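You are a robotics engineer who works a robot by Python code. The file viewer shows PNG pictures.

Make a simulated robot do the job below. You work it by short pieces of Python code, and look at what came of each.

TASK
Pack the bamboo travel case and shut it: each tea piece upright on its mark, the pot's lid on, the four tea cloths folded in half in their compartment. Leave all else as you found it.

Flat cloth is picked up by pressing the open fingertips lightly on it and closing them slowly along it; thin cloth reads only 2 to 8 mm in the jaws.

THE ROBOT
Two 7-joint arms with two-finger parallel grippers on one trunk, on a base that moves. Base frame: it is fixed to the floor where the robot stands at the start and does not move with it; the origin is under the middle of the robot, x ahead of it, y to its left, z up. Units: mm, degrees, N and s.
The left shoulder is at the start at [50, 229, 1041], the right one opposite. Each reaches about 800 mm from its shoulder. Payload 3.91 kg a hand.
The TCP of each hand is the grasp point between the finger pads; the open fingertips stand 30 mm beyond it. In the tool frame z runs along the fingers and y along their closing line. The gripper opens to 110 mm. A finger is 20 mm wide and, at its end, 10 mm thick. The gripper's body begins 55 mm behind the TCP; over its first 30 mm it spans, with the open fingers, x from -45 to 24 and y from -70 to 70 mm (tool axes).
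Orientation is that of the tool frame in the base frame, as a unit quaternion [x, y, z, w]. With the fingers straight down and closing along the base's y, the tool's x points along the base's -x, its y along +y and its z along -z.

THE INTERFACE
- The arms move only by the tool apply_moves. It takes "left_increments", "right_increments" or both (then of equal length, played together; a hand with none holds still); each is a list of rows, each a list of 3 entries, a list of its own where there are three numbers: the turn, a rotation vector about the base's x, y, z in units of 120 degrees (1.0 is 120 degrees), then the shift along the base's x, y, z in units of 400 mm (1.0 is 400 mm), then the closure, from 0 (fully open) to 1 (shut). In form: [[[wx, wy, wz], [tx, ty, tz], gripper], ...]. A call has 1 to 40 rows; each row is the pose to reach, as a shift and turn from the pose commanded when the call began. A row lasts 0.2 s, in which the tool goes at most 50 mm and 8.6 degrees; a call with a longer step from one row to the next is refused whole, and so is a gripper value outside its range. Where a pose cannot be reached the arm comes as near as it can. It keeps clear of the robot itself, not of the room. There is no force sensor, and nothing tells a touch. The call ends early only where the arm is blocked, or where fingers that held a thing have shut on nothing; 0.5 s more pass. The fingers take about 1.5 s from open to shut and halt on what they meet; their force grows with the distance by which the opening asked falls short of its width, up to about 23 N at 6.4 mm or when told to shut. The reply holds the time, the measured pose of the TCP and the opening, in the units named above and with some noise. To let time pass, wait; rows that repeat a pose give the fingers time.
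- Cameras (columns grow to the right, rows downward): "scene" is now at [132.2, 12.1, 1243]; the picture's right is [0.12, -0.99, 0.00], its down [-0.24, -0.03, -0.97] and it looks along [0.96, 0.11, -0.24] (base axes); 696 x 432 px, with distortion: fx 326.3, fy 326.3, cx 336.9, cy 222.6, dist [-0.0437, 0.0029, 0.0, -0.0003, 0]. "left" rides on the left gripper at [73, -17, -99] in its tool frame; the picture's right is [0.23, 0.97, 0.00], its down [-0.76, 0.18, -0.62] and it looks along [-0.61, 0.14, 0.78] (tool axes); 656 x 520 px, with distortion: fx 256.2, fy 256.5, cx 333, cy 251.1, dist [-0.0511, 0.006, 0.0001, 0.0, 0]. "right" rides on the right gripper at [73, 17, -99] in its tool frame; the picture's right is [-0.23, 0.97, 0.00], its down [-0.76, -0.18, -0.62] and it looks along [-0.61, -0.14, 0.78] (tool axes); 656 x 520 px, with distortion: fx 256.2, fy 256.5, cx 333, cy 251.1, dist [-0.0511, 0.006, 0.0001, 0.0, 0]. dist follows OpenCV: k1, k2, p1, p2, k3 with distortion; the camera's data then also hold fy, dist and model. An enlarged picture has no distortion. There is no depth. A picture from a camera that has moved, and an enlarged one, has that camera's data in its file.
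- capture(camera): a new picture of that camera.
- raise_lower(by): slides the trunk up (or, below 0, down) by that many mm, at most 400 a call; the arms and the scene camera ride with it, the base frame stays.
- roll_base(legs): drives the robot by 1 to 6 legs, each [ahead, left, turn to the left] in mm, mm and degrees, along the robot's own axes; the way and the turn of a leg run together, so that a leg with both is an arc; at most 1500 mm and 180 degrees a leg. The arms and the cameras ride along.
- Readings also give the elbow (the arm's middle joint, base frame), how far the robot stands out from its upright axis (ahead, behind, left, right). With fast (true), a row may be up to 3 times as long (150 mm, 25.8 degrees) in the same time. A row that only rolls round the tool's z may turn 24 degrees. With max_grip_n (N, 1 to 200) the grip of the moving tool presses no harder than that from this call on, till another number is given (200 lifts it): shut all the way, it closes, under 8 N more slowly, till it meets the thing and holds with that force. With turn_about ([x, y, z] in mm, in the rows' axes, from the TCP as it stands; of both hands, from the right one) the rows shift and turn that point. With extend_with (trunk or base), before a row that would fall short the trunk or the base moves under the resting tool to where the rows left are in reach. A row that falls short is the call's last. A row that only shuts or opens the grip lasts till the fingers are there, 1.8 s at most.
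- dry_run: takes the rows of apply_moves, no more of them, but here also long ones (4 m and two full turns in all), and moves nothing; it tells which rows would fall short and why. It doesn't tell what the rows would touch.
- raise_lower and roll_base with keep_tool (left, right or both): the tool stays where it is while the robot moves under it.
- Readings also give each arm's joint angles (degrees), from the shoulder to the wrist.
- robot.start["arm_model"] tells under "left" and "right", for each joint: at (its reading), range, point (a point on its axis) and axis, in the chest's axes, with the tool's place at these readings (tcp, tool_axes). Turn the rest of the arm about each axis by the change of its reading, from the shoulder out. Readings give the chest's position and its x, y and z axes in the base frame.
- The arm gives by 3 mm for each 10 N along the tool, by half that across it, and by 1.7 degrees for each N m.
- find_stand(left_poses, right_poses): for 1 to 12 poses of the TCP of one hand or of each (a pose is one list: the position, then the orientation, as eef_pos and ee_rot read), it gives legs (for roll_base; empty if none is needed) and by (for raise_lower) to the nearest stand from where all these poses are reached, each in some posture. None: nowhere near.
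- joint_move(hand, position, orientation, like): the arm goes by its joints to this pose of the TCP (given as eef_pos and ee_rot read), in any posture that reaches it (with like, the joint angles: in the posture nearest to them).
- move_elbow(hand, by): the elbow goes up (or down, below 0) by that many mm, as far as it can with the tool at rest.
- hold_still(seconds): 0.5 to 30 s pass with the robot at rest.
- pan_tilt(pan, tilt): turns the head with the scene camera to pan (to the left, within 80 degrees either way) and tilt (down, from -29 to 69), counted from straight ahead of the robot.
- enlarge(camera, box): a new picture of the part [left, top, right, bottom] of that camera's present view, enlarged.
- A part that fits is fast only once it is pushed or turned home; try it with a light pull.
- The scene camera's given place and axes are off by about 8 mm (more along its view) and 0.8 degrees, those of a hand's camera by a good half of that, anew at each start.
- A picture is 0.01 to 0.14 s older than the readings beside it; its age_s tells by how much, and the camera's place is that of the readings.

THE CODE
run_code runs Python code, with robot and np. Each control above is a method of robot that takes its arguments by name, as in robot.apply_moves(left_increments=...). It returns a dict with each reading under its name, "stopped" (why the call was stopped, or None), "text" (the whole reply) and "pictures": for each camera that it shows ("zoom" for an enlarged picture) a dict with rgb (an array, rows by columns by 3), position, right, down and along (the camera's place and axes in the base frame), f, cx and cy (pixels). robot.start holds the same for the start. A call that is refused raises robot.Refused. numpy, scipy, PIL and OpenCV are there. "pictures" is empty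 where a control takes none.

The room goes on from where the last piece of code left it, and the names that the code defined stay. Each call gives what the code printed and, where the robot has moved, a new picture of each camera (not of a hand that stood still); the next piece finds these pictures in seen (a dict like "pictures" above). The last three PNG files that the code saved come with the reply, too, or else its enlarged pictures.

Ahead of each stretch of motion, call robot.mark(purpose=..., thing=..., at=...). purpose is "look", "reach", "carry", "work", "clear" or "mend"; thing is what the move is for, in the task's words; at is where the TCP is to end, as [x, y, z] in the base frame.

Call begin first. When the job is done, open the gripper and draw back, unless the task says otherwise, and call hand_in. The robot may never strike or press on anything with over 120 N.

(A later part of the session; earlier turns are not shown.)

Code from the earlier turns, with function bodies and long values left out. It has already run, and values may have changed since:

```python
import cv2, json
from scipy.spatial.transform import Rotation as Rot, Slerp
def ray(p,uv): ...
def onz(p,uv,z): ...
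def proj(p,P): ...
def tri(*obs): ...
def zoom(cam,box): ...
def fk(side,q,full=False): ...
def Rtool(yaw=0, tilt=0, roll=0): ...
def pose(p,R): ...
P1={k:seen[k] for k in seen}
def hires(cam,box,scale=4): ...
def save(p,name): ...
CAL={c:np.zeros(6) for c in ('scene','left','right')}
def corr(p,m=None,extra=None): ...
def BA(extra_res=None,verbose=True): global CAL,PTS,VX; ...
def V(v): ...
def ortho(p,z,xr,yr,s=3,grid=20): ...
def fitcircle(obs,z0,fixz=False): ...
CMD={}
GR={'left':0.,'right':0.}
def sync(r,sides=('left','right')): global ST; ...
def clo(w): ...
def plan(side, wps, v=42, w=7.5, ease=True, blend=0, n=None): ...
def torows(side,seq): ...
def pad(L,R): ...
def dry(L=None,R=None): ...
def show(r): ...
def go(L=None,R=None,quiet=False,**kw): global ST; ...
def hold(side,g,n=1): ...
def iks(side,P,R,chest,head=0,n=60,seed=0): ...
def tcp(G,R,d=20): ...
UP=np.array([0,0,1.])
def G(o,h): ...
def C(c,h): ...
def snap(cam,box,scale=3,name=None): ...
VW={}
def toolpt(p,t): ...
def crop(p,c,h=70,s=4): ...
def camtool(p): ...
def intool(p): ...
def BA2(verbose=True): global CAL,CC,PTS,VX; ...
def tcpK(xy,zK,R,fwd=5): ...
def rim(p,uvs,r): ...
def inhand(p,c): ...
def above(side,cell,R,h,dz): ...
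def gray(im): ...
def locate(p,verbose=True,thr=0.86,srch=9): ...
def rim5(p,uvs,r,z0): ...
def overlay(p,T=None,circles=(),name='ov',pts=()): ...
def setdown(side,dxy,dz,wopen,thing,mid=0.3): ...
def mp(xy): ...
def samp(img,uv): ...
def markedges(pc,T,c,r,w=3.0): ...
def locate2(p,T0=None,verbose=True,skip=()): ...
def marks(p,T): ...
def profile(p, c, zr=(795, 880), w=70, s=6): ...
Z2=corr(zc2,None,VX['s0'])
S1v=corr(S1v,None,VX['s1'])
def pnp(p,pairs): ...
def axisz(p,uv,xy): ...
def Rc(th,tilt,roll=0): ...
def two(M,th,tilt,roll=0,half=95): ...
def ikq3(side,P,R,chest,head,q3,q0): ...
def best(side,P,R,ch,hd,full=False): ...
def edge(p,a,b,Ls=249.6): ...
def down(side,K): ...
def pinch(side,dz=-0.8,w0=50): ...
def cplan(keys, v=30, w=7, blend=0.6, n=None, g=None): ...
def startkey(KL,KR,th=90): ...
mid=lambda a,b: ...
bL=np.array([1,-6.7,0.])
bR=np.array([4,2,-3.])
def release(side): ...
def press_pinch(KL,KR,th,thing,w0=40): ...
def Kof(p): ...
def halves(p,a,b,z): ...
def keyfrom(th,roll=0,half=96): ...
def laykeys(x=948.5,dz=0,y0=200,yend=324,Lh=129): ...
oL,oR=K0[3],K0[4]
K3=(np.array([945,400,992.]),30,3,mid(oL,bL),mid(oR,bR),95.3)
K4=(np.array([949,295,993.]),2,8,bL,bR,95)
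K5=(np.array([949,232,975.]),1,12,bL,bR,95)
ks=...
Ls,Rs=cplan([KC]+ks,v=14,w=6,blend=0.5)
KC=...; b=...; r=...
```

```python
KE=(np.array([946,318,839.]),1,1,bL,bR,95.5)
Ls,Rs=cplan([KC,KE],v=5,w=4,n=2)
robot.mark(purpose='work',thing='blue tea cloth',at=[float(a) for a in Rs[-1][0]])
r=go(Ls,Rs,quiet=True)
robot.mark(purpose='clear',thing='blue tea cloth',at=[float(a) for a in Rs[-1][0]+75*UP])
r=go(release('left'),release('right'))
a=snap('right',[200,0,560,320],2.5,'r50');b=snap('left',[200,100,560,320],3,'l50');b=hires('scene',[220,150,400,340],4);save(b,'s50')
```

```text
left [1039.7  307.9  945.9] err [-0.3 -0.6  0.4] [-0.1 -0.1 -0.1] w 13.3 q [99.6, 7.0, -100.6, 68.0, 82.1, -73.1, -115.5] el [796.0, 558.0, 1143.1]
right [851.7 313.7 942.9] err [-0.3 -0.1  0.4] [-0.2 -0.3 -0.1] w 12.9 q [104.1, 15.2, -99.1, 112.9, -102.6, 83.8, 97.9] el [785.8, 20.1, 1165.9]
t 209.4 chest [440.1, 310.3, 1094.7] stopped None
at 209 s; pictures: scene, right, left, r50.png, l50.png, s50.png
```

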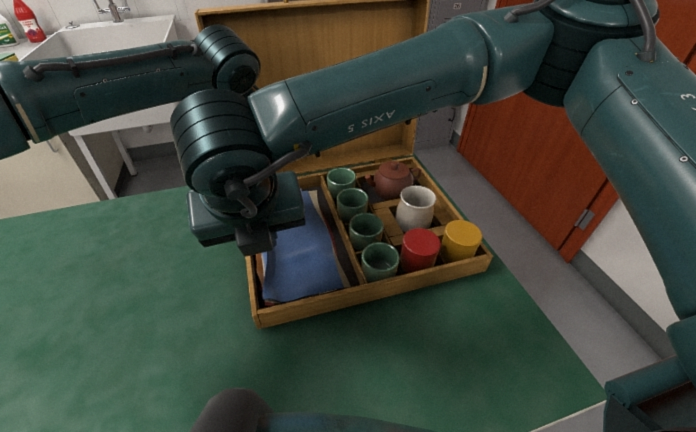

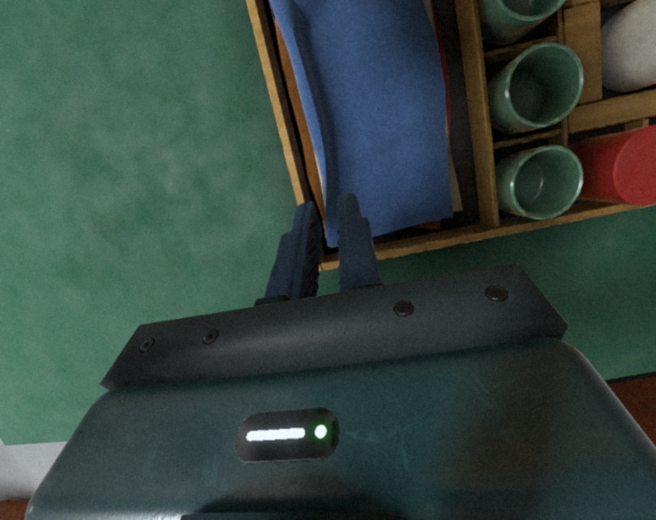

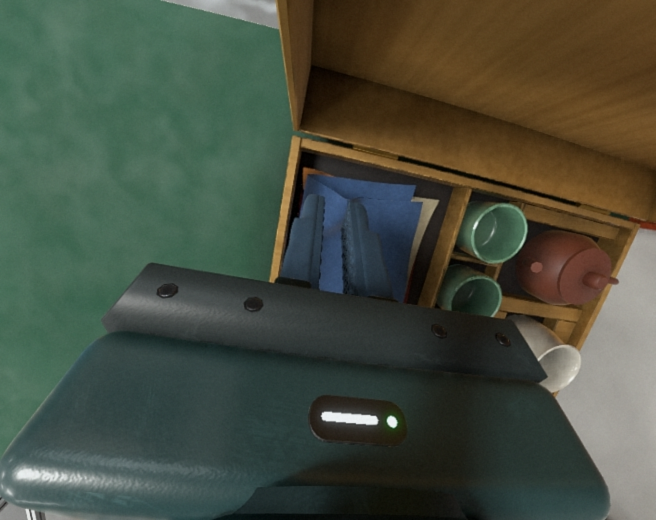

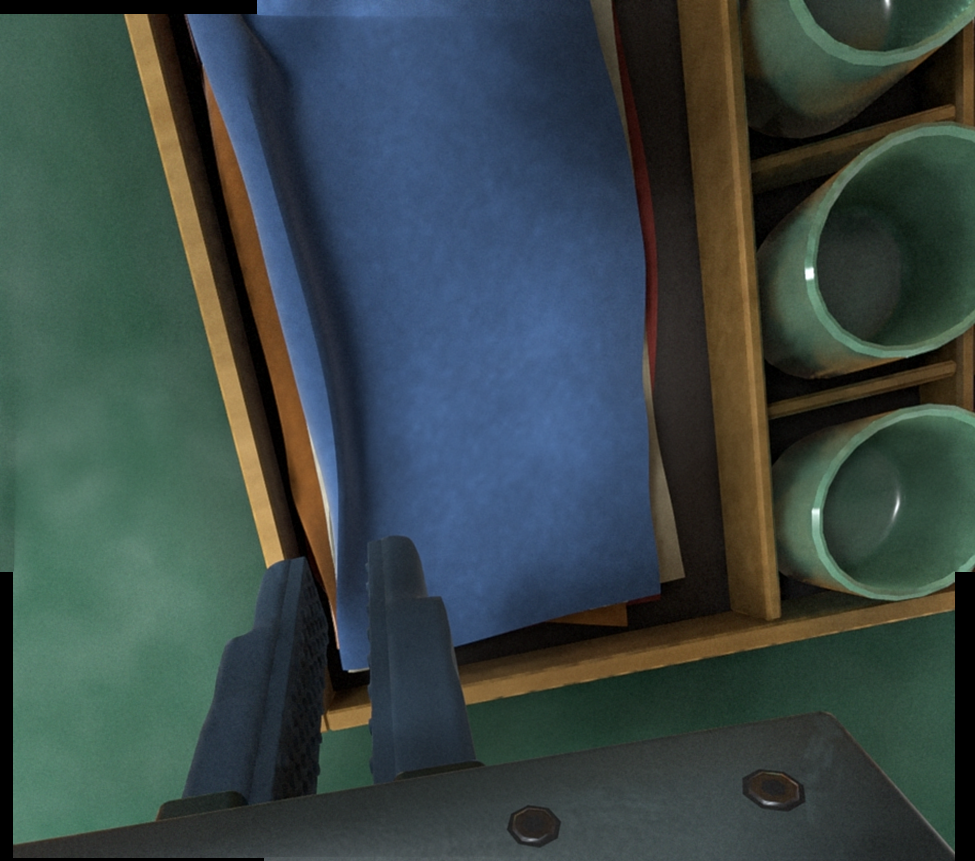

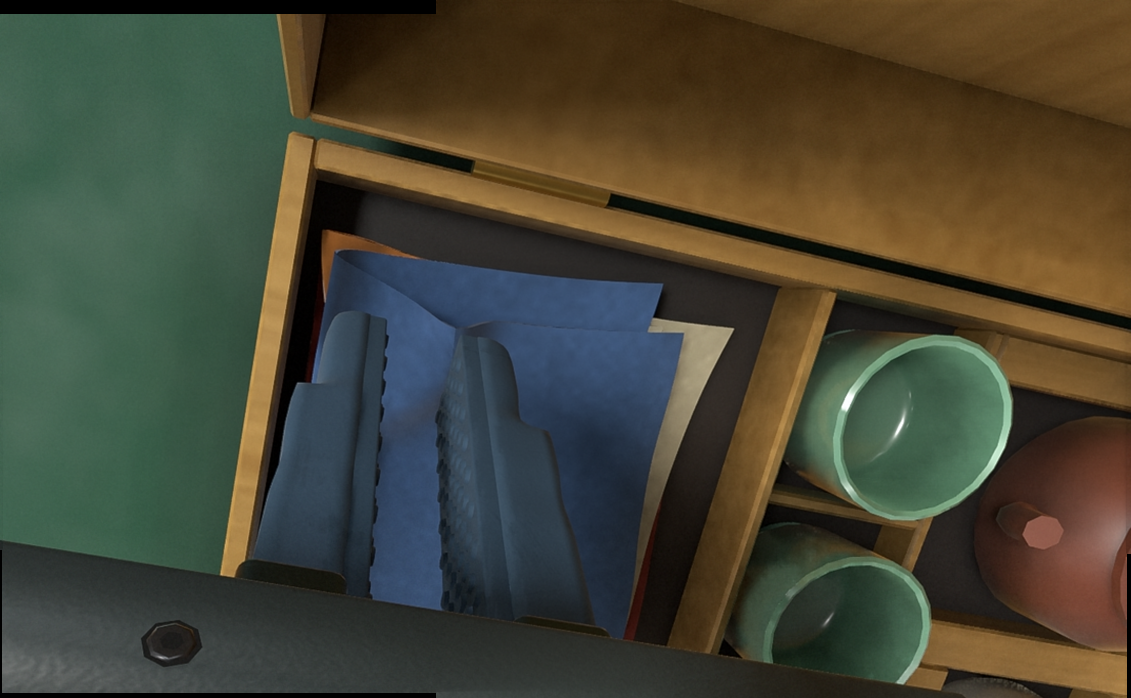

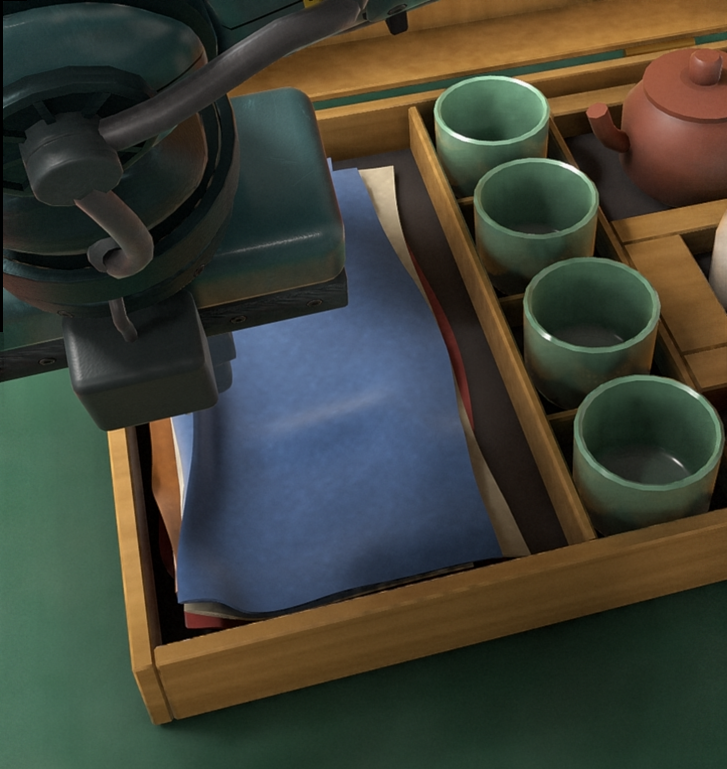

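```python
h1=tri((corr(VW['l50']),(473,166)),(corr(VW['l49']),(536,103)),(corr(VW['l30']),(314,291)),(corr(VW['l31']),(387,164)));print('left barrel, left-hand frame',h1)
h2=tri((corr(VW['r20']),(1095,507)),(corr(VW['r21']),(894,391)),(corr(VW['r23']),(832,243)),(corr(VW['r24']),(869,284)));print('right barrel, right-hand frame',h2)
print('map',tri((V('HS'),(327,131)),(V('HR'),(978,1030)),(V('zc'),(226,106))),tri((V('HS'),(762,48)),(V('HR'),(596,1106)),(V('zc'),(553,119))))
print('case back edge in r23 frame',tri((corr(VW['r23']),(830,642)),(corr(VW['r24']),(857,707))))
save(cv2.resize(P1['scene']['rgb'][45:100,275:355],None,fx=10,fy=10,interpolation=cv2.INTER_CUBIC),'hnd')
b=hires('left',[0,0,656,300],1.5);save(b,'l51')
```

```text
left barrel, left-hand frame (array([1103.8,  293.9,  836.8]), [0.7, 1.8, 2.3, 1.3])
right barrel, right-hand frame (array([1113.9,   59.4,  832.9]), [0.1, 0.1, 0.1, 0.1])
map (array([1101.4,  299.5,  844.3]), [1.2, 0.9, 0.4]) (array([1103.9,   22.5,  844.6]), [0.1, 0.0, 0.1])
case back edge in r23 frame (array([1112.8,  -23.3,  835.8]), [0.3, 0.3])
at 209 s; pictures: hnd.png, l51.png
```

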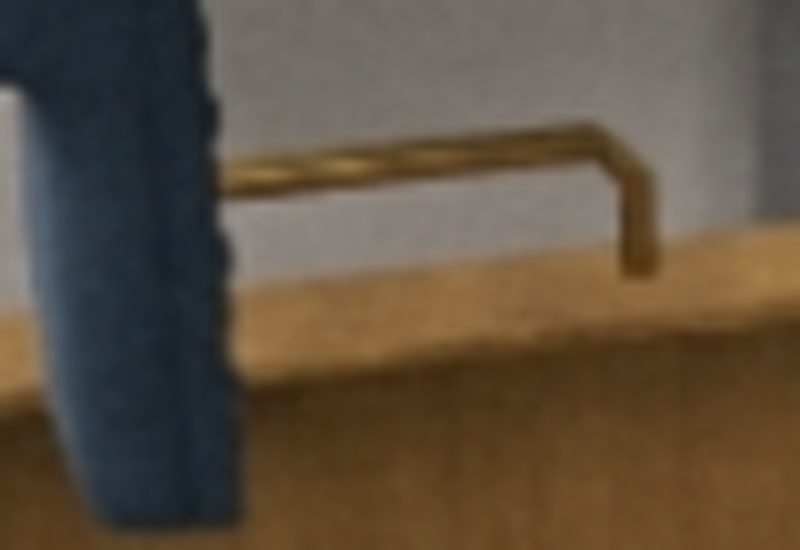

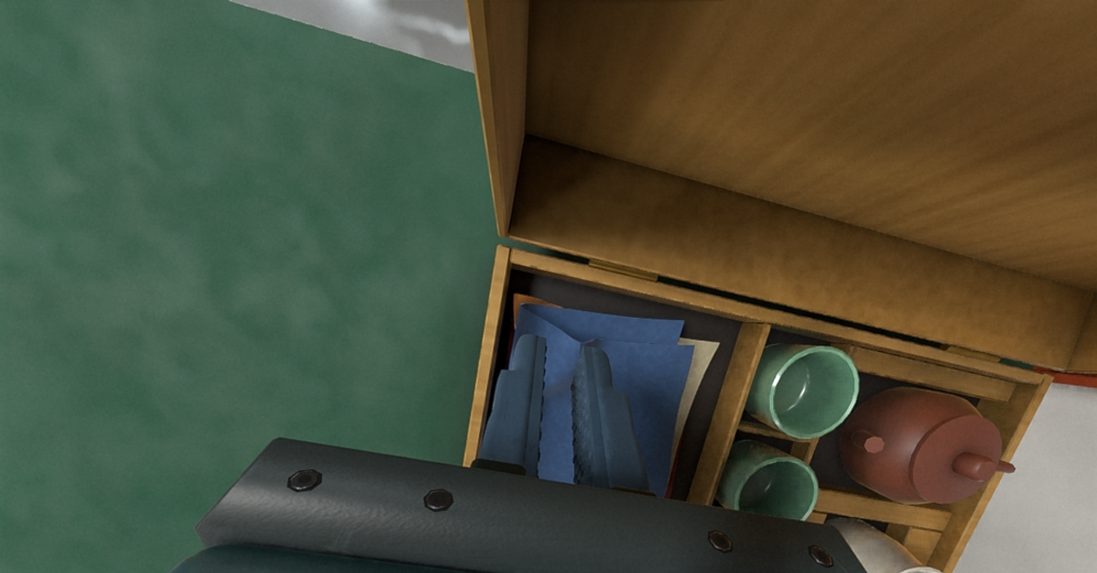

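```python
hb=tri((Z2,(391,39.5)),(S1v,(333.7,58.6)));hf=tri((Z2,(397.5,66)),(S1v,(338.5,72)));print('bar right end',hb,'foot',hf)
o,d=ray(Z2,(300,39.5));print('bar left end',o+d*(hb[0][2]-o[2])/d[2],o+d*(hb[0][0]-1.6-o[0])/d[0])
HY=np.radians(1.1);AX=np.array([-np.sin(HY),np.cos(HY),0])
def Rh(pitch): return Rot.from_euler('z',1.1,degrees=True)*Rot.from_euler('y',-(90-pitch),degrees=True)*Rtool(-90,0)
BAR=hb[0]+AX*(162-hb[0][1]);HINGE=np.array([1104.3,161,842.]);print(BAR,np.linalg.norm(BAR-HINGE),Rh(35).apply([0,0,1]))
def arc(BAR,HINGE,a0,a1,n,p0=35,p1=75,A=96.5,off0=np.zeros(3),off1=np.zeros(3),g=1.0,ease=True):
    vel=np.ones(n)
    if ease: vel[0]=.35;vel[1]=.7;vel[-1]=.3;vel[-2]=.6
    out=[]
    for a in a0+(a1-a0)*np.cumsum(vel)/vel.sum():
        s=a/A;B=HINGE+Rot.from_rotvec(-np.radians(a)*AX).apply(BAR-HINGE)+off0*(1-s)+off1*s;R=Rh(p0+(p1-p0)*s)
        out.append((B-R.apply([0,0,18]),R,g))
    return out
Rg=Rh(35);pg=BAR-Rg.apply([0,0,18]);ph=pg-Rg.apply([0,0,45])
Ls=plan('left',[(CMD['left'][0]+[-30,90,25],),([880,640,1000],Rc(40,15),0.3)],v=45,blend=0.8)
Rs=plan('right',[([870,250,1040],Rot.from_rotvec(np.radians(25)*AX*-1)*Rtool(-145,-8),clo(30)),(ph+[-50,0,10],Rg),(ph,)],v=36,w=7.3,blend=0.9)
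print(len(Ls),len(Rs))
dry(Ls,Rs)
ar=arc(BAR,HINGE,0,96.5,14);dry(R=Rs+[(pg,Rg,clo(30))]+ar);print(ar[-1][0])
```

```text
bar right end (array([1176.9,  119.5, 1162.3]), [1.3, 1.3]) foot (array([1168.2,  112.2, 1138.1]), [1.0, 1.0])
bar left end [1186.7  209.4 1162.3] [1175.3  207.3 1163.1]
[1176.1  162.  1162.3] 328.26005941261576 [ 0.8  0.  -0.6]
10 17
every row is in reach
every row is in reach
[773.3 154.3 894.5]
at 209 s; pictures: scene
```

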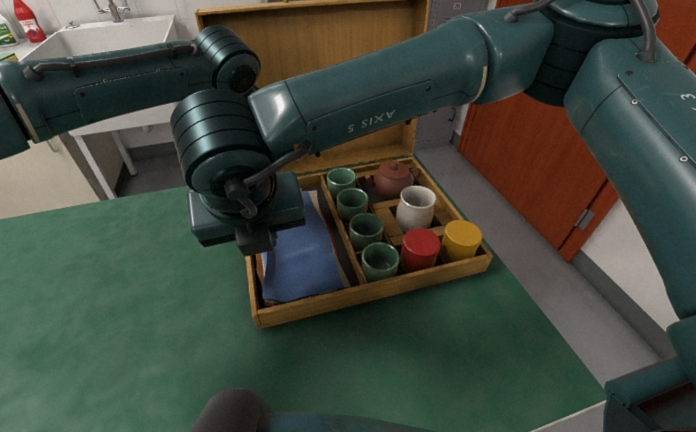

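```python
Rs=[(a_,b_,min(max(g,clo(20)),clo(13))) for a_,b_,g in Rs]
robot.mark(purpose='reach',thing="case's handle",at=[float(a) for a in pg])
r=go(Ls,Rs)
a=snap('right',[170,20,500,320],3,'r52')
```

```text
left [ 880.   639.2 1000.1] err [ 0.  -0.8  0.1] [-0.2  0.  -0. ] w 77.2 q [114.6, 65.4, -102.5, 113.0, 88.4, -94.2, -94.3] el [624.9, 813.1, 1151.9]
right [1124.7  160.3 1198.1] err [ 0.2 -0.7 -0.3] [-0.   0.3 -0. ] w 20.3 q [118.1, 24.6, -97.4, 67.2, -106.2, 63.7, -42.7] el [748.2, -29.1, 1228.8]
t 213.2 chest [440.1, 310.4, 1094.1] stopped None
at 213 s; pictures: scene, right, left, r52.png
```

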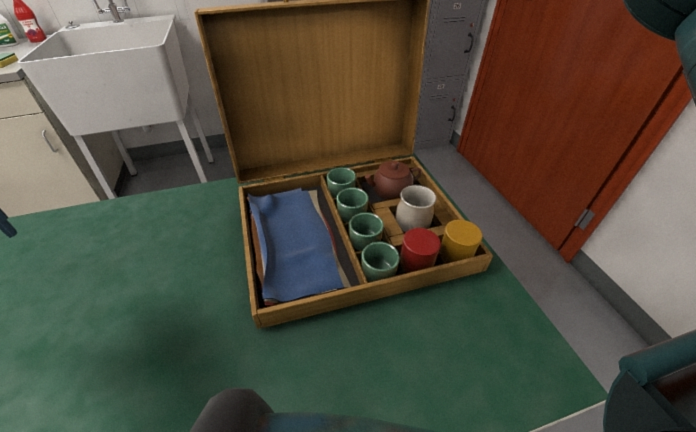

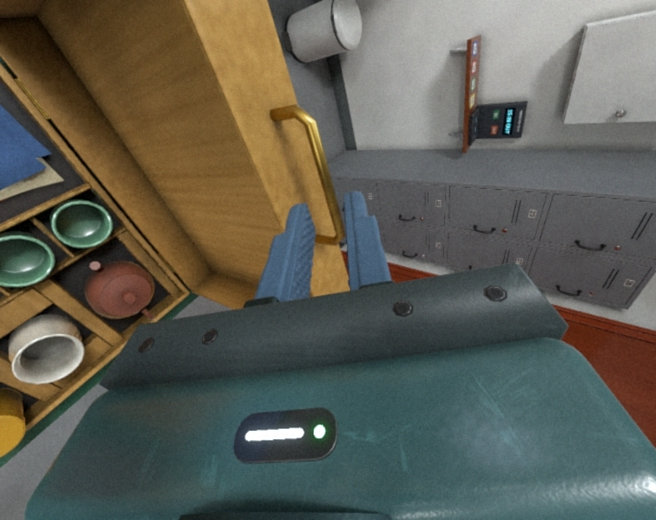

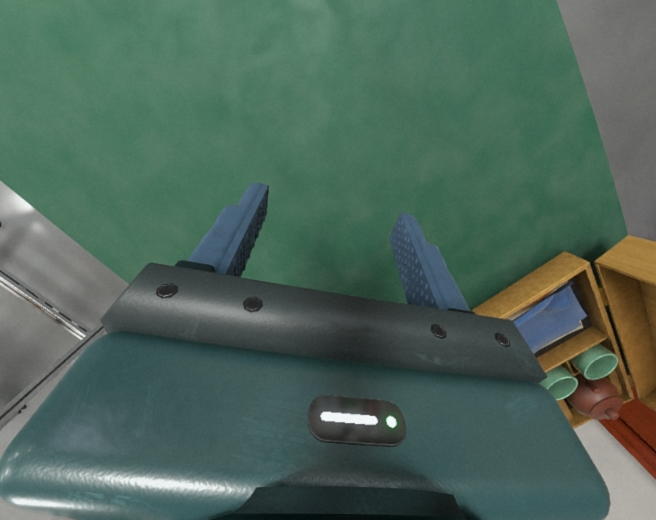

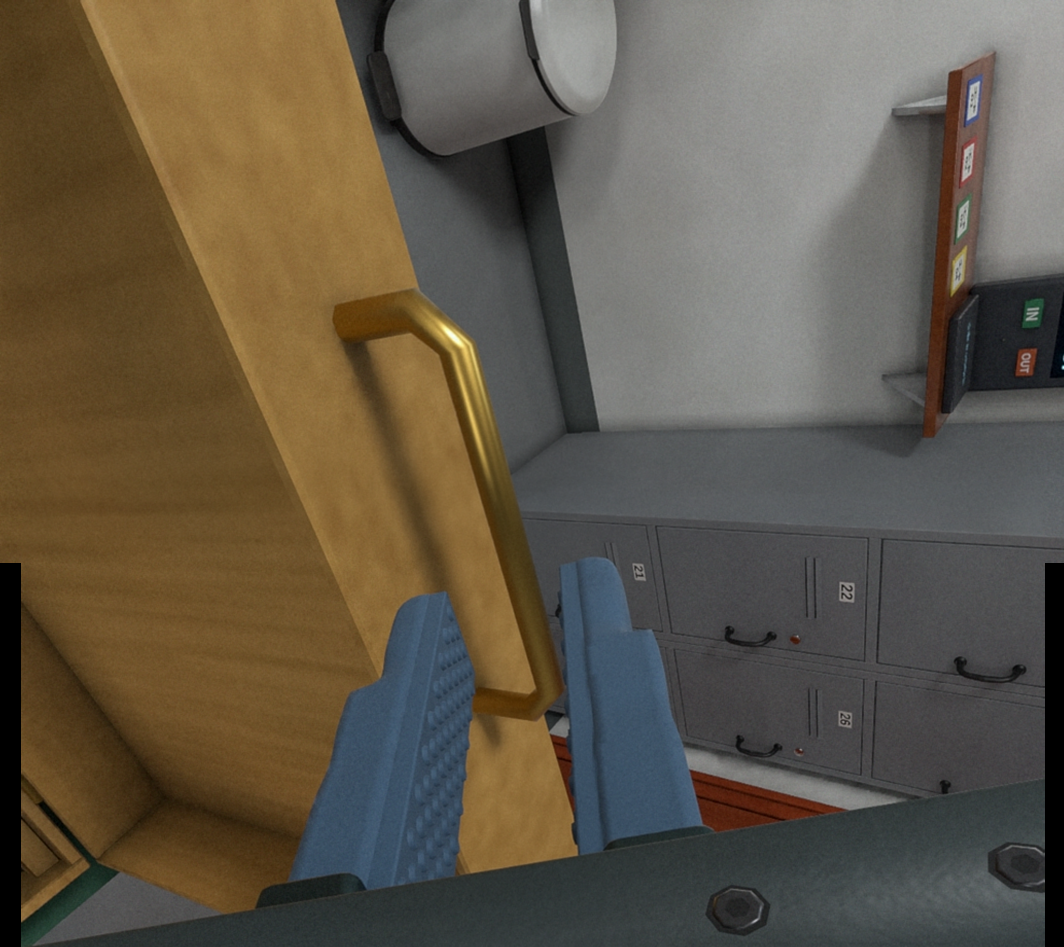

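```python
print(CMD, GR)
print(BAR,HINGE,AX,pg,ph)
snap('right',[0,0,656,520],2,'r53')
snap('scene',[0,0,696,432],2,'s53')
```

```text
{'left': (array([ 880.,  640., 1000.]), Rotation.from_matrix(array([[ 0.7,  0.6,  0.2],
                            [ 0.6, -0.8,  0.2],
                            [ 0.3,  0. , -1. ]]))), 'right': (array([1124.5,  161. , 1198.4]), Rotation.from_matrix(array([[-0. ,  0.6,  0.8],
                            [ 1. ,  0. ,  0. ],
                            [-0. ,  0.8, -0.6]])))} {'left': 0.3, 'right': 0.8181818181818181}
[1176.1  162.  1162.3] [1104.3  161.   842. ] [-0.  1.  0.] [1161.4  161.7 1172.6] [1124.5  161.  1198.4]
at 213 s; pictures: r53.png, s53.png
```

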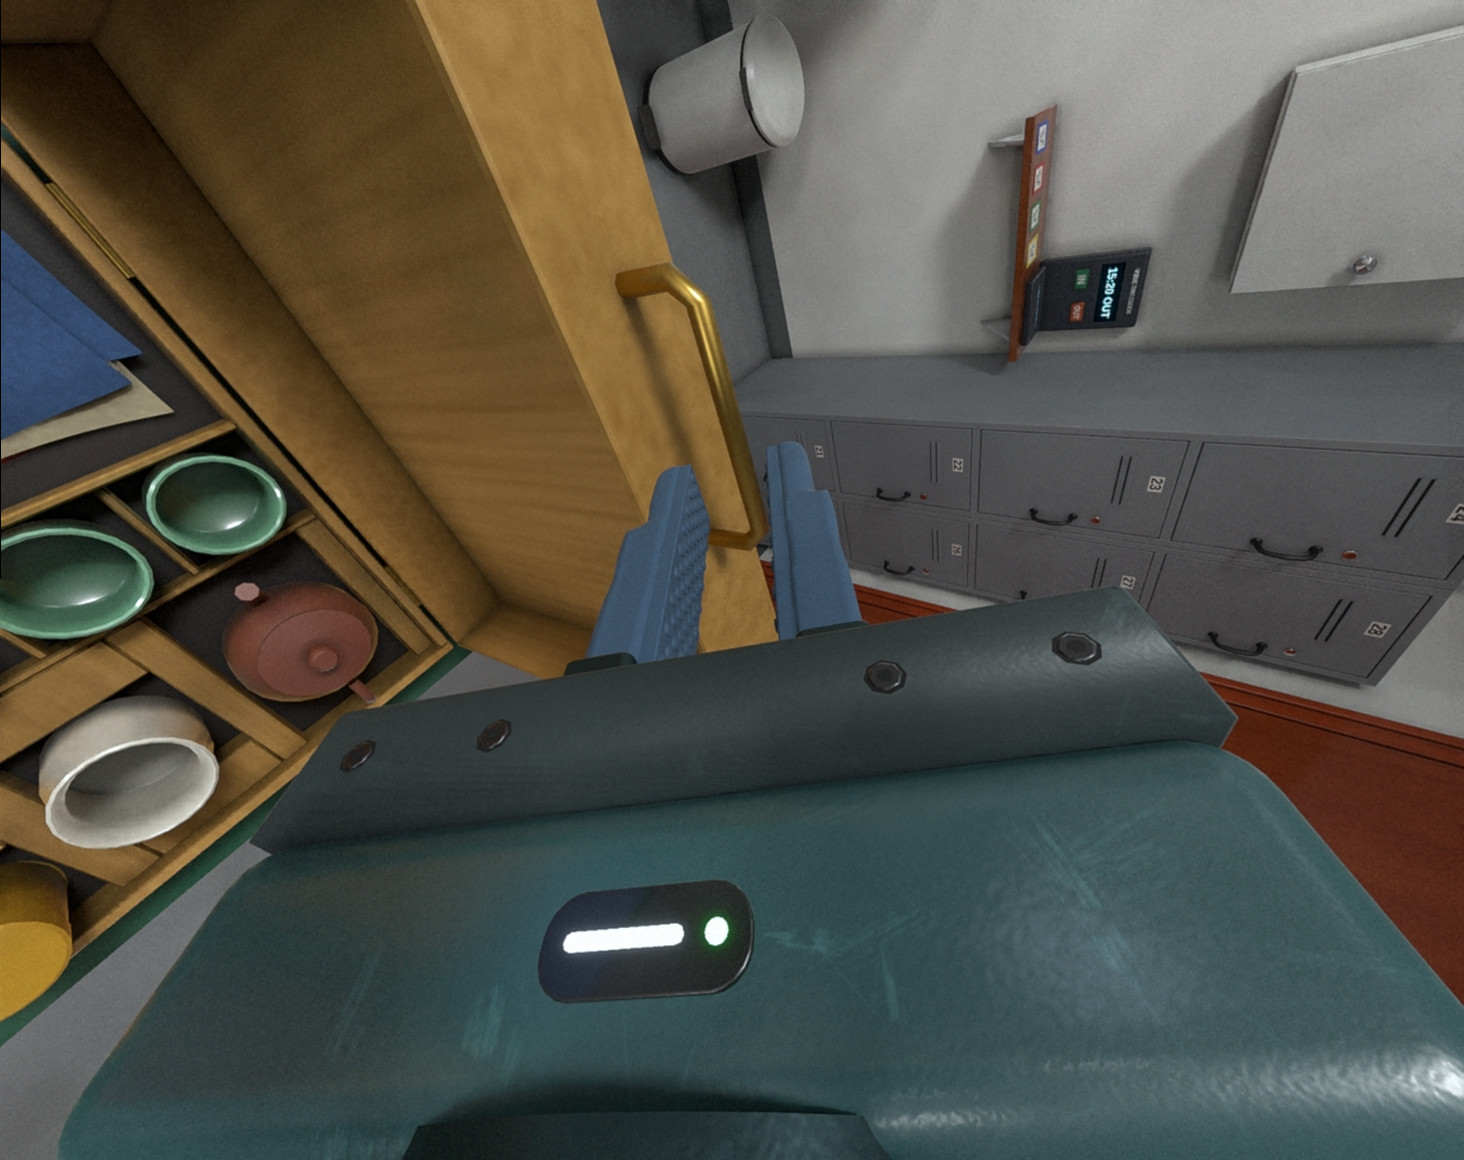

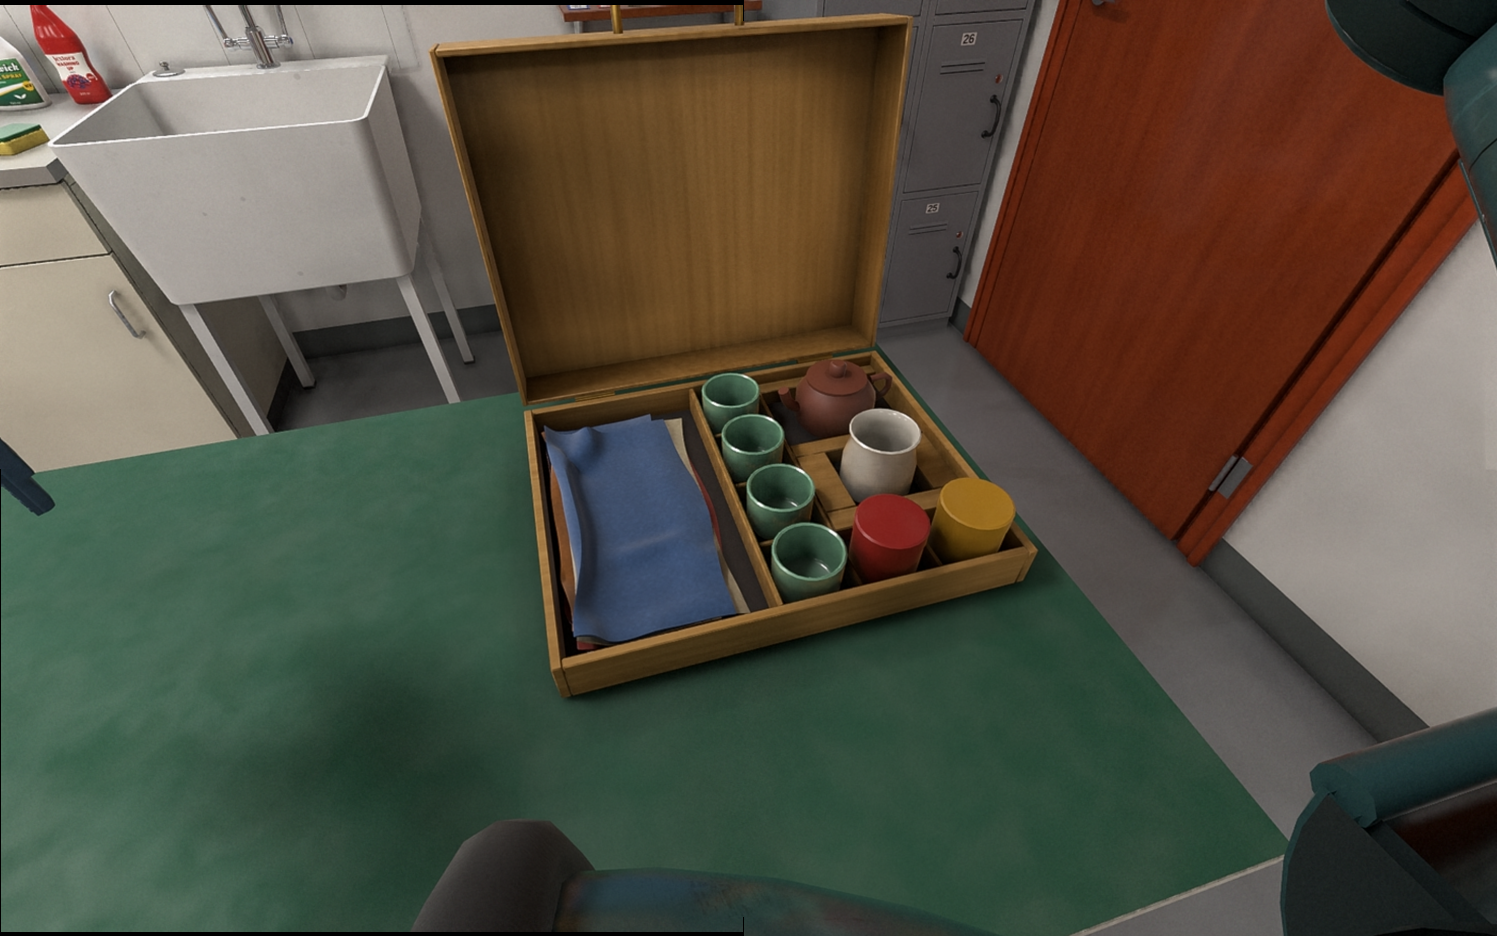

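```python
p=corr(VW['r52']); 
def ony(p,uv,y):
    o,d=ray(p,uv);return o+d*(y-o[1])/d[1]
print('cam',p['position'])
for nm,uv,y in (('L',(460,350),207.3),('R',(547,688),119.5),('Lf',(340,323),213.5),('Rf',(475,700),110.5),('Lb',(412,310),213.5),('Rb',(535,706),110.5)):
    print(nm,ony(p,uv,y),ony(p,uv,y+3))
# fit of the straight bar with known length and direction
from scipy.optimize import least_squares
def res(x):
    return np.concatenate([proj(p,x+AX*44)[0]-(460,350),proj(p,x-AX*44)[0]-(547,688)])
s=least_squares(res,BAR);print(s.x,s.fun)
T,Rr=VW['r52']['tcp']
print('bar in tool',Rr.inv().apply(s.x-T),'planned',Rr.inv().apply(BAR-T))
print(proj(p,[BAR+AX*44,BAR-AX*44]))
z=snap('right',[250,100,400,270],6,'r54')
print([k for k in VW.keys()][-12:])
```

```text
cam [1053.   232.5 1272.8]
L [1166.9  207.3 1169.4] [1153.3  210.3 1181.7]
R [1181.   119.5 1156.1] [1177.6  122.5 1159.2]
Lf [1173.5  213.5 1132.6] [1154.5  216.5 1154.8]
Rf [1179.5  110.5 1128.5] [1176.4  113.5 1132. ]
Lb [1175.1  213.5 1152.3] [1155.8  216.5 1171.4]
Rb [1182.7  110.5 1148.4] [1179.5  113.5 1151.4]
[1185.6  159.3 1152.4] [-2.4  0.7  3.2 -0.9]
bar in tool [-2.2 -2.2 76.1] planned [ 0.7  0.5 62.7]
[[461.5 346.7]
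 [558.9 705.4]]
['l47', 'r47', 'r48', 'l48', 'r49', 'l49', 'r50', 'l50', 'r52', 'r53', 's53', 'r54']
at 213 s; pictures: r54.png
```

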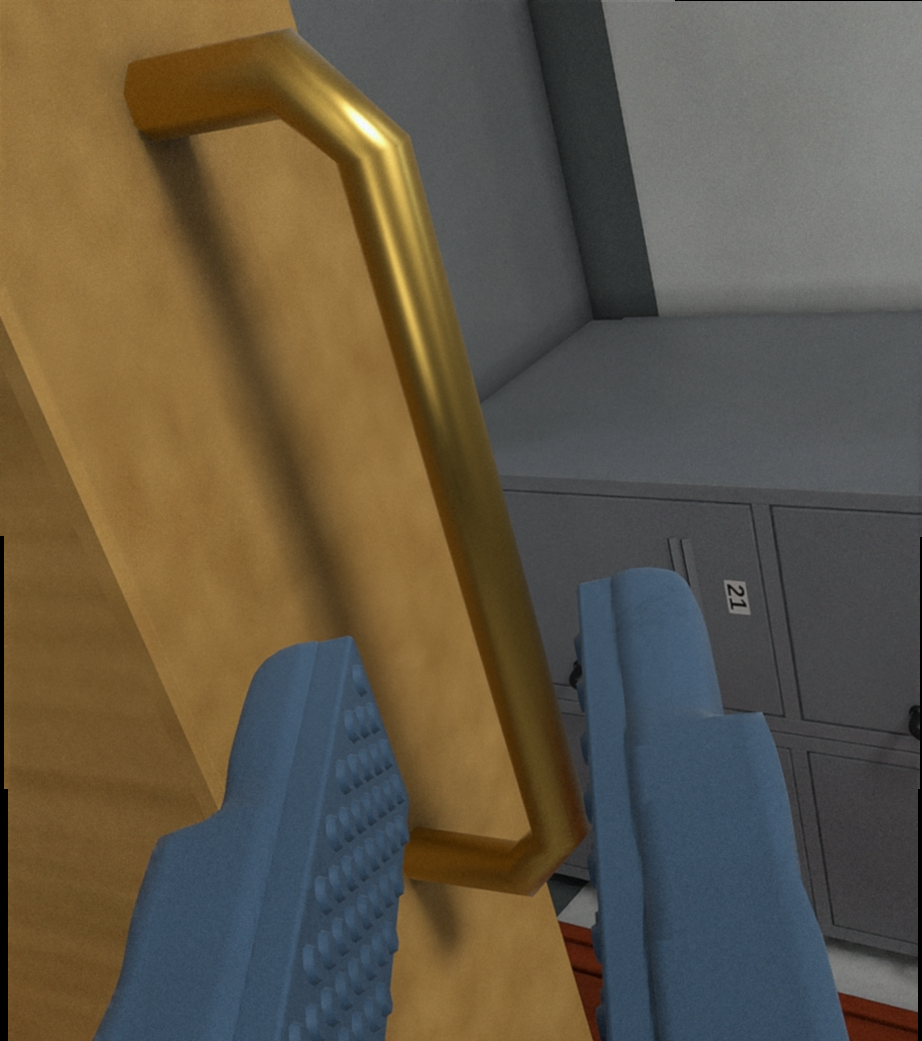

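```python
for k,v in VW.items():
    if v.get('cam') in ('right',):
        q=corr(v)
        c=(BAR-q['position'])@q['along']
        uv=proj(q,[BAR])[0]
        h,w=v['rgb'].shape[:2]
        if c>0 and 0<uv[0]<w and 0<uv[1]<h: print(k,q['position'],uv,(w,h))
print(CAL)
q=corr(VW['r54'])
for nm,uv,y in (('L',(375,148),207.3),('R',(558,832),119.5),('Lf',(135,98),213.5),('Lb',(285,75),213.5),('Rb',(525,868),110.5)):
    print(nm,ony(q,uv,y))
print(PTS.keys())
```

```text
r52 [1053.   232.5 1272.8] [517.6 553.2] (1064, 947)
r53 [1053.   232.5 1272.8] [738.2 439. ] (1464, 1160)
r54 [1053.   232.5 1272.8] [494.3 559.6] (922, 1041)
{'scene': array([ 0.6,  3. , -2.3,  0.6, -0.5,  0.2]), 'left': array([ 0.2, -0.1, -5.2, -0.2, -0.3,  0.1]), 'right': array([ 2.9,  1.3, -2. ,  0.4, -0.4,  0.5])}
L [1169.   207.3 1167.1]
R [1180.7  119.5 1157.1]
Lf [1174.5  213.5 1130.8]
Lb [1173.9  213.5 1153.7]
Rb [1181.9  110.5 1148.2]
dict_keys(['cFL', 'cFR', 'cBL', 'cBR', 'cFLb', 'cFRb', 'tFR', 'redFR', 'orNR', 'orFR', 'redNR', 'spout', 'knob', 'jugm', 'potm', 'divF', 'divB', 'ytop'])
at 213 s; pictures: none, as the robot has not moved
```

```python
BT=np.array([1183.5,161,1154.5])
loc=Rg.inv().apply(BT-CMD['right'][0]);print(loc)
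p1=CMD['right'][0]+Rg.apply([0,-1.8,46])
robot.mark(purpose='reach',thing="the case lid's handle",at=p1.tolist())
go(R=plan('right',[(p1,Rg,clo(20))],v=22))
snap('right',[230,60,400,270],6,'r55')
```

```text
[-1.1 -2.2 73.5]
left [ 880.1  639.3 1000. ] err [ 0.1 -0.7  0. ] [-0.2  0.1 -0. ] w 77.2 q [114.6, 65.4, -102.5, 113.0, 88.4, -94.2, -94.3] el [624.9, 813.1, 1151.9]
right [1161.3  161.1 1171.1] err [ 0.1 -0.6  0.5] [-0.1  0.2 -0.1] w 20.3 q [113.6, 20.2, -97.8, 57.6, -106.6, 59.1, -46.6] el [764.9, -5.9, 1211.3]
t 214.3 chest [440.2, 310.4, 1094.1] stopped None
at 214 s; pictures: scene, right, r55.png
```

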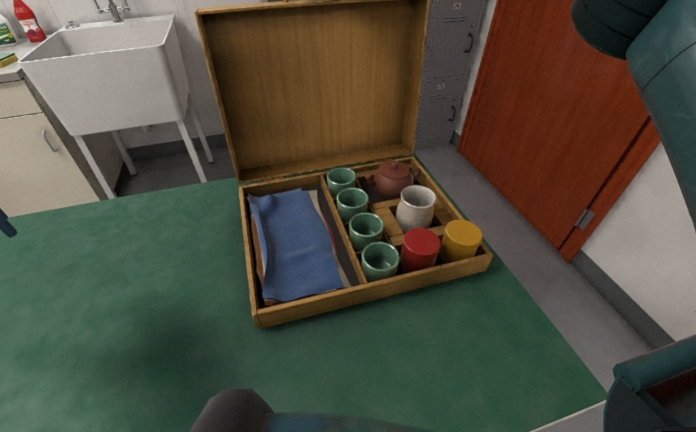

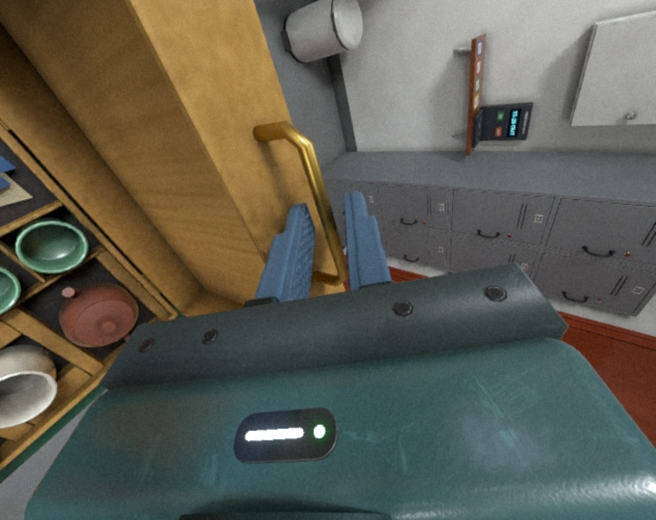

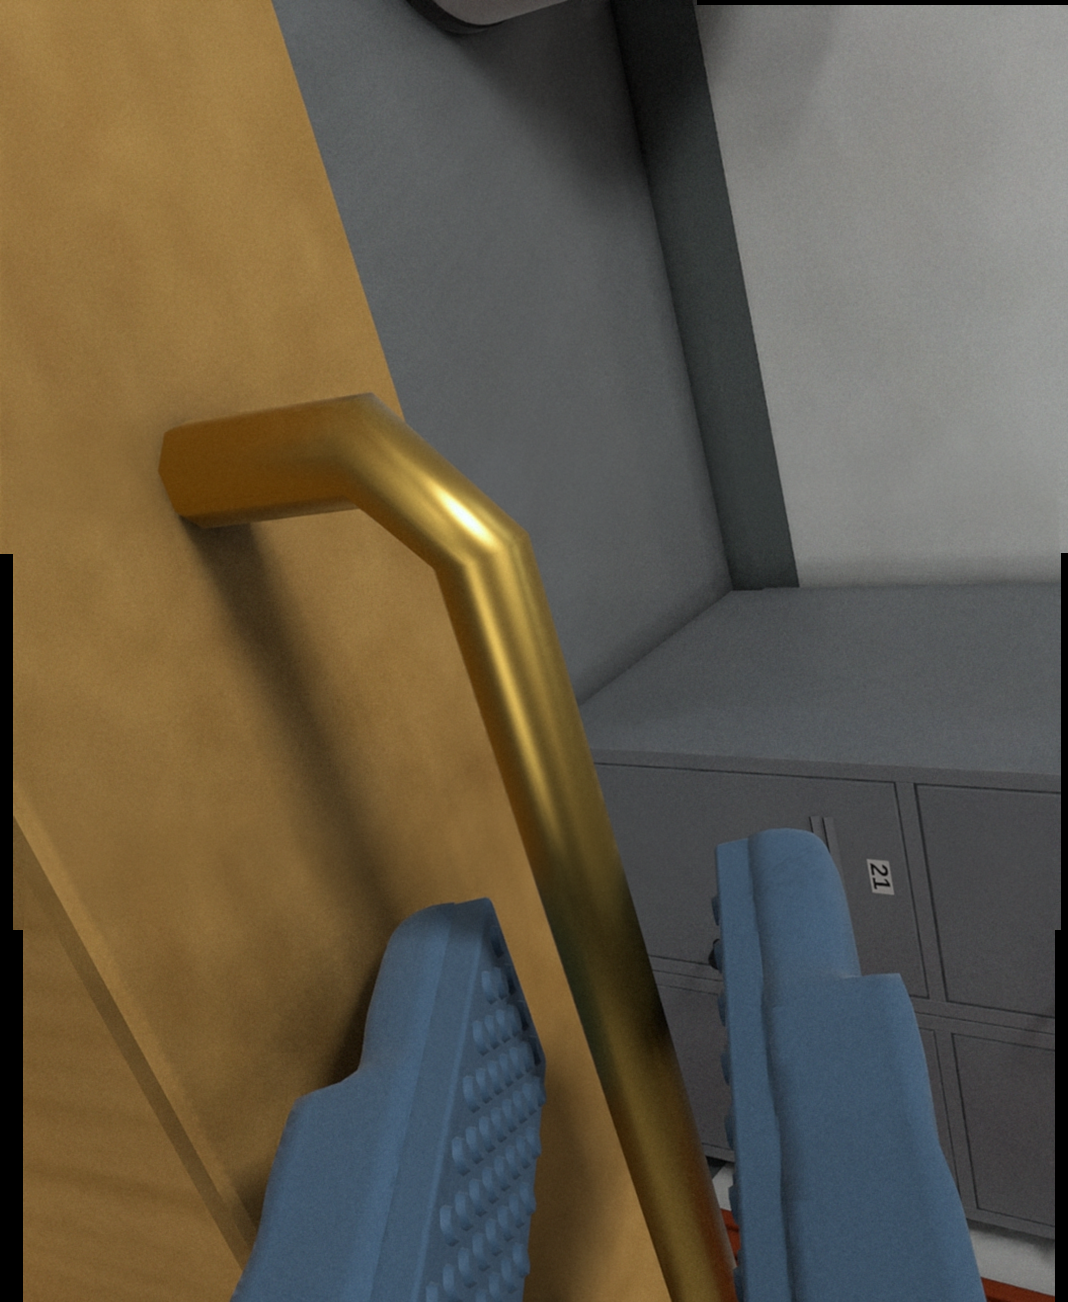

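```python
snap('right',[270,190,400,310],6,'r56')
a=corr(VW['r54']);b=corr(VW['r55'])
for nm,u,v in (('L',(375,148),(483,552)),('Lo',(409,139),(528,538)),('Li',(338,163),(435,568)),('Lbo',(292,30),(371,393)),('Lbi',(279,120),(356,508)),('Lf1',(128,64),(165,432)),('Lf2',(154,141),(200,528))):
    print(nm,tri((a,u),(b,v)))
def ang(p,u,v):
    return np.degrees(np.arccos(ray(p,u)[1]@ray(p,v)[1]))
a1=ang(a,(409,139),(128,64));a2=ang(b,(528,538),(165,432));print(a1,a2,46/(1-a1/a2))
```

```text
L (array([1170.5,  206.9, 1165.8]), [0.1, 0.1])
Lo (array([1173.8,  206.7, 1167.3]), [0.1, 0.1])
Li (array([1170.4,  206. , 1160.9]), [0.1, 0.1])
Lbo (array([1174.2,  217. , 1156. ]), [0.1, 0.1])
Lbi (array([1171.5,  210.1, 1153.7]), [0.1, 0.1])
Lf1 (array([1171.2,  216.9, 1135.6]), [0.2, 0.2])
Lf2 (array([1169.8,  210. , 1137.1]), [0.2, 0.2])
9.13093608217263 12.061812606380546 189.3097083110502
at 214 s; pictures: r56.png
```

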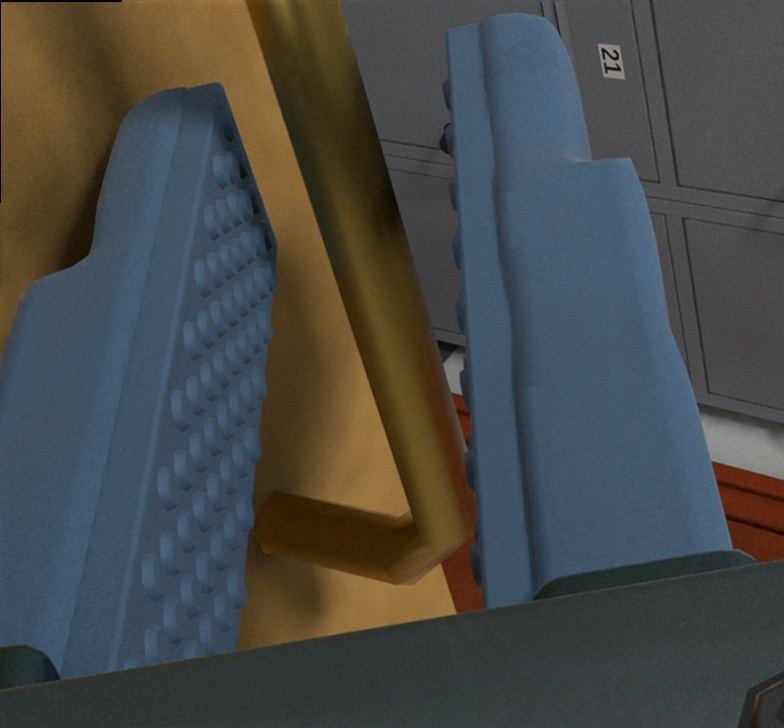

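```python
c=corr(VW['r56'])
T,Rr=VW['r56']['tcp']
for nm,u,v in (('R',(558,832),(441,528)),('Ri',(531,833),(413,510)),('Rbo',(532,896),(408,584)),('Rbi',(516,843),(388,521))):
    X,e=tri((a,u),(c,v));print(nm,X,e,Rr.inv().apply(X-T))
for X in ([1170.5,206.9,1165.8],[1172.1,206.4,1164.1],[1170.5,213.5,1136.3]): print(Rr.inv().apply(np.array(X)-T))
# finger features for the check of the camera model
for nm,uv in (('lower tip near corner',(218,85)),('lower tip far corner',(277,245)),('upper tip near corner',(448,30))):
    o,d=ray(c,uv);o=Rr.inv().apply(o-T);d=Rr.inv().apply(d)
    print(nm,o+d*(30-o[2])/d[2])
```

```text
R [1173.5  125.8 1163.3] [0.2, 0.2] [-35.5   0.3  14. ]
Ri [1179.5  119.4 1153.5] [0.1, 0.1] [-42.   -4.3  24.5]
Rbo [1175.3  111.9 1154.1] [0.3, 0.3] [-49.4  -6.4  20.6]
Rbi [1177.9  118.3 1151.3] [0.3, 0.3] [-43.   -7.1  24.4]
[45.6  1.4 11.2]
[45.1  1.  13.5]
[ 52.3 -22.6  28.3]
lower tip near corner [ 10.7 -10.8  30. ]
lower tip far corner [ -7.9 -10.4  30. ]
upper tip near corner [11.  11.4 30. ]
at 214 s; pictures: none, as the robot has not moved
```

```python
snap('right',[0,0,656,520],2,None) if False else None
P2=snap('right',[0,0,656,520],2);P1=VW['r53']
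A=corr(P1);B=corr(P2)
sift=cv2.SIFT_create(6000,contrastThreshold=0.015)
g1=cv2.cvtColor(np.ascontiguousarray(P1['rgb']).astype(np.uint8),cv2.COLOR_RGB2GRAY);g2=cv2.cvtColor(np.ascontiguousarray(P2['rgb']).astype(np.uint8),cv2.COLOR_RGB2GRAY)
k1,d1=sift.detectAndCompute(g1,None);k2,d2=sift.detectAndCompute(g2,None)
M=[m for m,n in cv2.BFMatcher().knnMatch(d1,d2,k=2) if m.distance<0.7*n.distance]
U1=np.array([k1[m.queryIdx].pt for m in M]);U2=np.array([k2[m.trainIdx].pt for m in M])
keep=(np.linalg.norm(U1-U2,axis=1)>2.5)&(U1[:,1]<np.interp(U1[:,0],[0,250,340,1120,1464],[1100,830,700,580,760]))
U1,U2=U1[keep],U2[keep];print(len(U1))
D1=np.array([ray(A,u)[1] for u in U1]);D2=np.array([ray(B,u)[1] for u in U2])
t=B['position']-A['position'];print(t,np.linalg.norm(t))
def epi(x):
    d2=Rot.from_rotvec(np.radians(x[:3])).apply(D2);tt=t+x[3:6];tt=tt/np.linalg.norm(tt)
    n=np.cross(tt,D1);n/=np.linalg.norm(n,axis=1)[:,None]
    return np.r_[np.degrees((n*d2).sum(1))/0.03,x[3:6]/0.6,x[:3]/0.3]
s=least_squares(epi,np.zeros(6),loss='cauchy');print(s.x.round(3).tolist(),np.median(np.abs(s.fun)))
ex=np.r_[s.x[3:6],s.x[:3]]
a=corr(VW['r54']);b=corr(VW['r55'],extra=ex);c=corr(VW['r56'],extra=ex)
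for nm,u,v,bb in (('L',(375,148),(483,552),b),('Lo',(409,139),(528,538),b),('Li',(338,163),(435,568),b),('Lbo',(292,30),(371,393),b),('Lbi',(279,120),(356,508),b),('Lf1',(128,64),(165,432),b),('Lf2',(154,141),(200,528),b),('Ri',(531,833),(413,510),c),('Rbo',(532,896),(408,584),c),('Rbi',(516,843),(388,521),c)):
    X,e=tri((a,u),(bb,v));print(nm,X,e,Rr.inv().apply(X-T))
```

```text
409
[ 36.6   0.9 -27.1] 45.54662578116833
[0.053, 0.057, 0.002, 0.215, 0.393, 0.868] 1.3798616017605132
L [1176.4  205.6 1160.7] [0.3, 0.3] [44.2  0.7 18.9]
Lo [1179.9  205.3 1162.2] [0.3, 0.3] [43.9  3.9 20.9]
Li [1176.1  204.7 1155.6] [0.3, 0.3] [43.3 -3.7 21.6]
Lbo [1182.7  215.9 1147.8] [0.1, 0.1] [54.4 -6.1 31.7]
Lbi [1177.8  208.9 1147.3] [0.1, 0.1] [47.5 -9.4 27.8]
Lf1 [1176.6  216.3 1129.2] [0.1, 0.1] [ 54.9 -24.9  37.4]
Lf2 [1174.8  209.1 1131.3] [0.1, 0.1] [ 47.8 -24.3  34.6]
Ri [1180.6  118.5 1152.8] [0.3, 0.3] [-42.9  -4.3  25.8]
Rbo [1176.3  111.  1153.5] [0.0, 0.0] [-50.3  -6.3  21.7]
Rbi [1179.1  117.4 1150.6] [0.0, 0.0] [-44.   -7.   25.8]
at 214 s; pictures: 812_zoom.png, 813_zoom.png, 814_zoom.png
```

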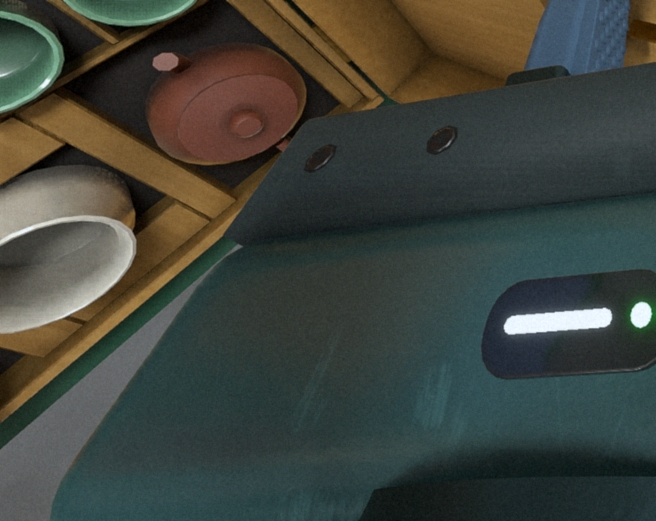

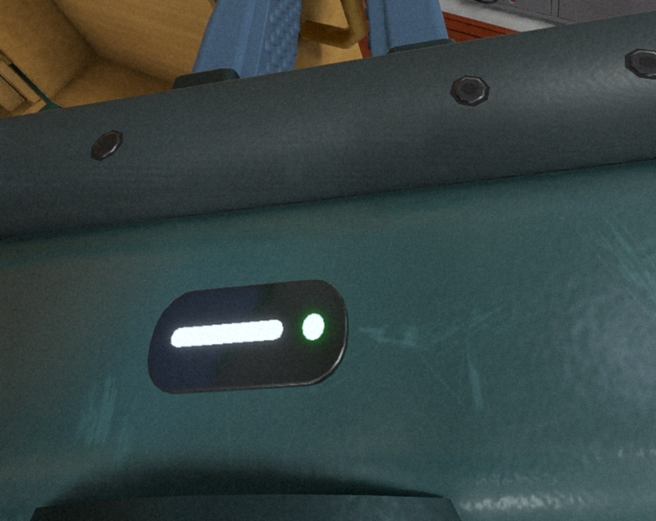

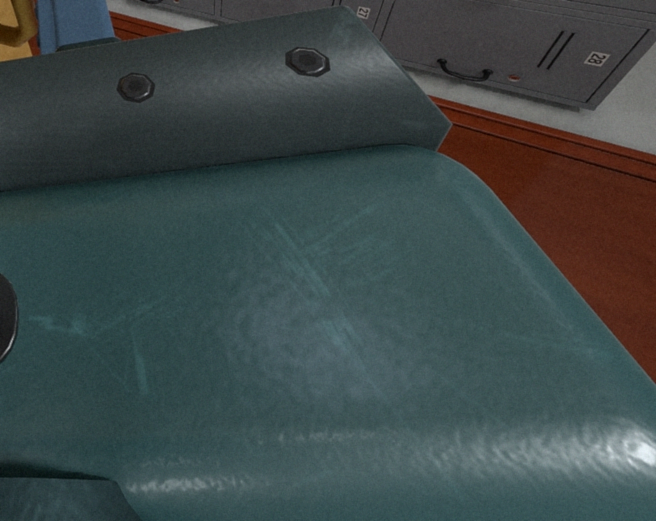

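```python
p2=CMD['right'][0]+Rg.apply([0,0,4.5])
robot.mark(purpose='reach',thing="the case lid's handle",at=p2.tolist())
go(R=[(p2,Rg,clo(14)),(p2,Rg,1.0)],max_grip_n=15)
snap('right',[230,90,400,300],5,'r57')
off0=CMD['right'][0]+Rg.apply([0,0,18])-BAR;print(off0)
```

```text
left [ 879.9  639.3 1000.1] err [-0.1 -0.7  0.1] [-0.2  0.1 -0. ] w 77.2 q [114.6, 65.4, -102.5, 112.9, 88.4, -94.2, -94.3] el [624.9, 813.1, 1151.9]
right [1164.9  161.5 1168.5] err [ 0.1 -0.3  0.5] [0.  0.1 0.3] w 7.8 q [113.1, 19.8, -97.6, 56.7, -106.4, 58.3, -47.5] el [765.8, -5.0, 1208.9]
t 215.2 chest [440.0, 310.4, 1094.1] stopped None
[ 3.5  0.1 -4.6]
at 215 s; pictures: scene, right, r57.png
```

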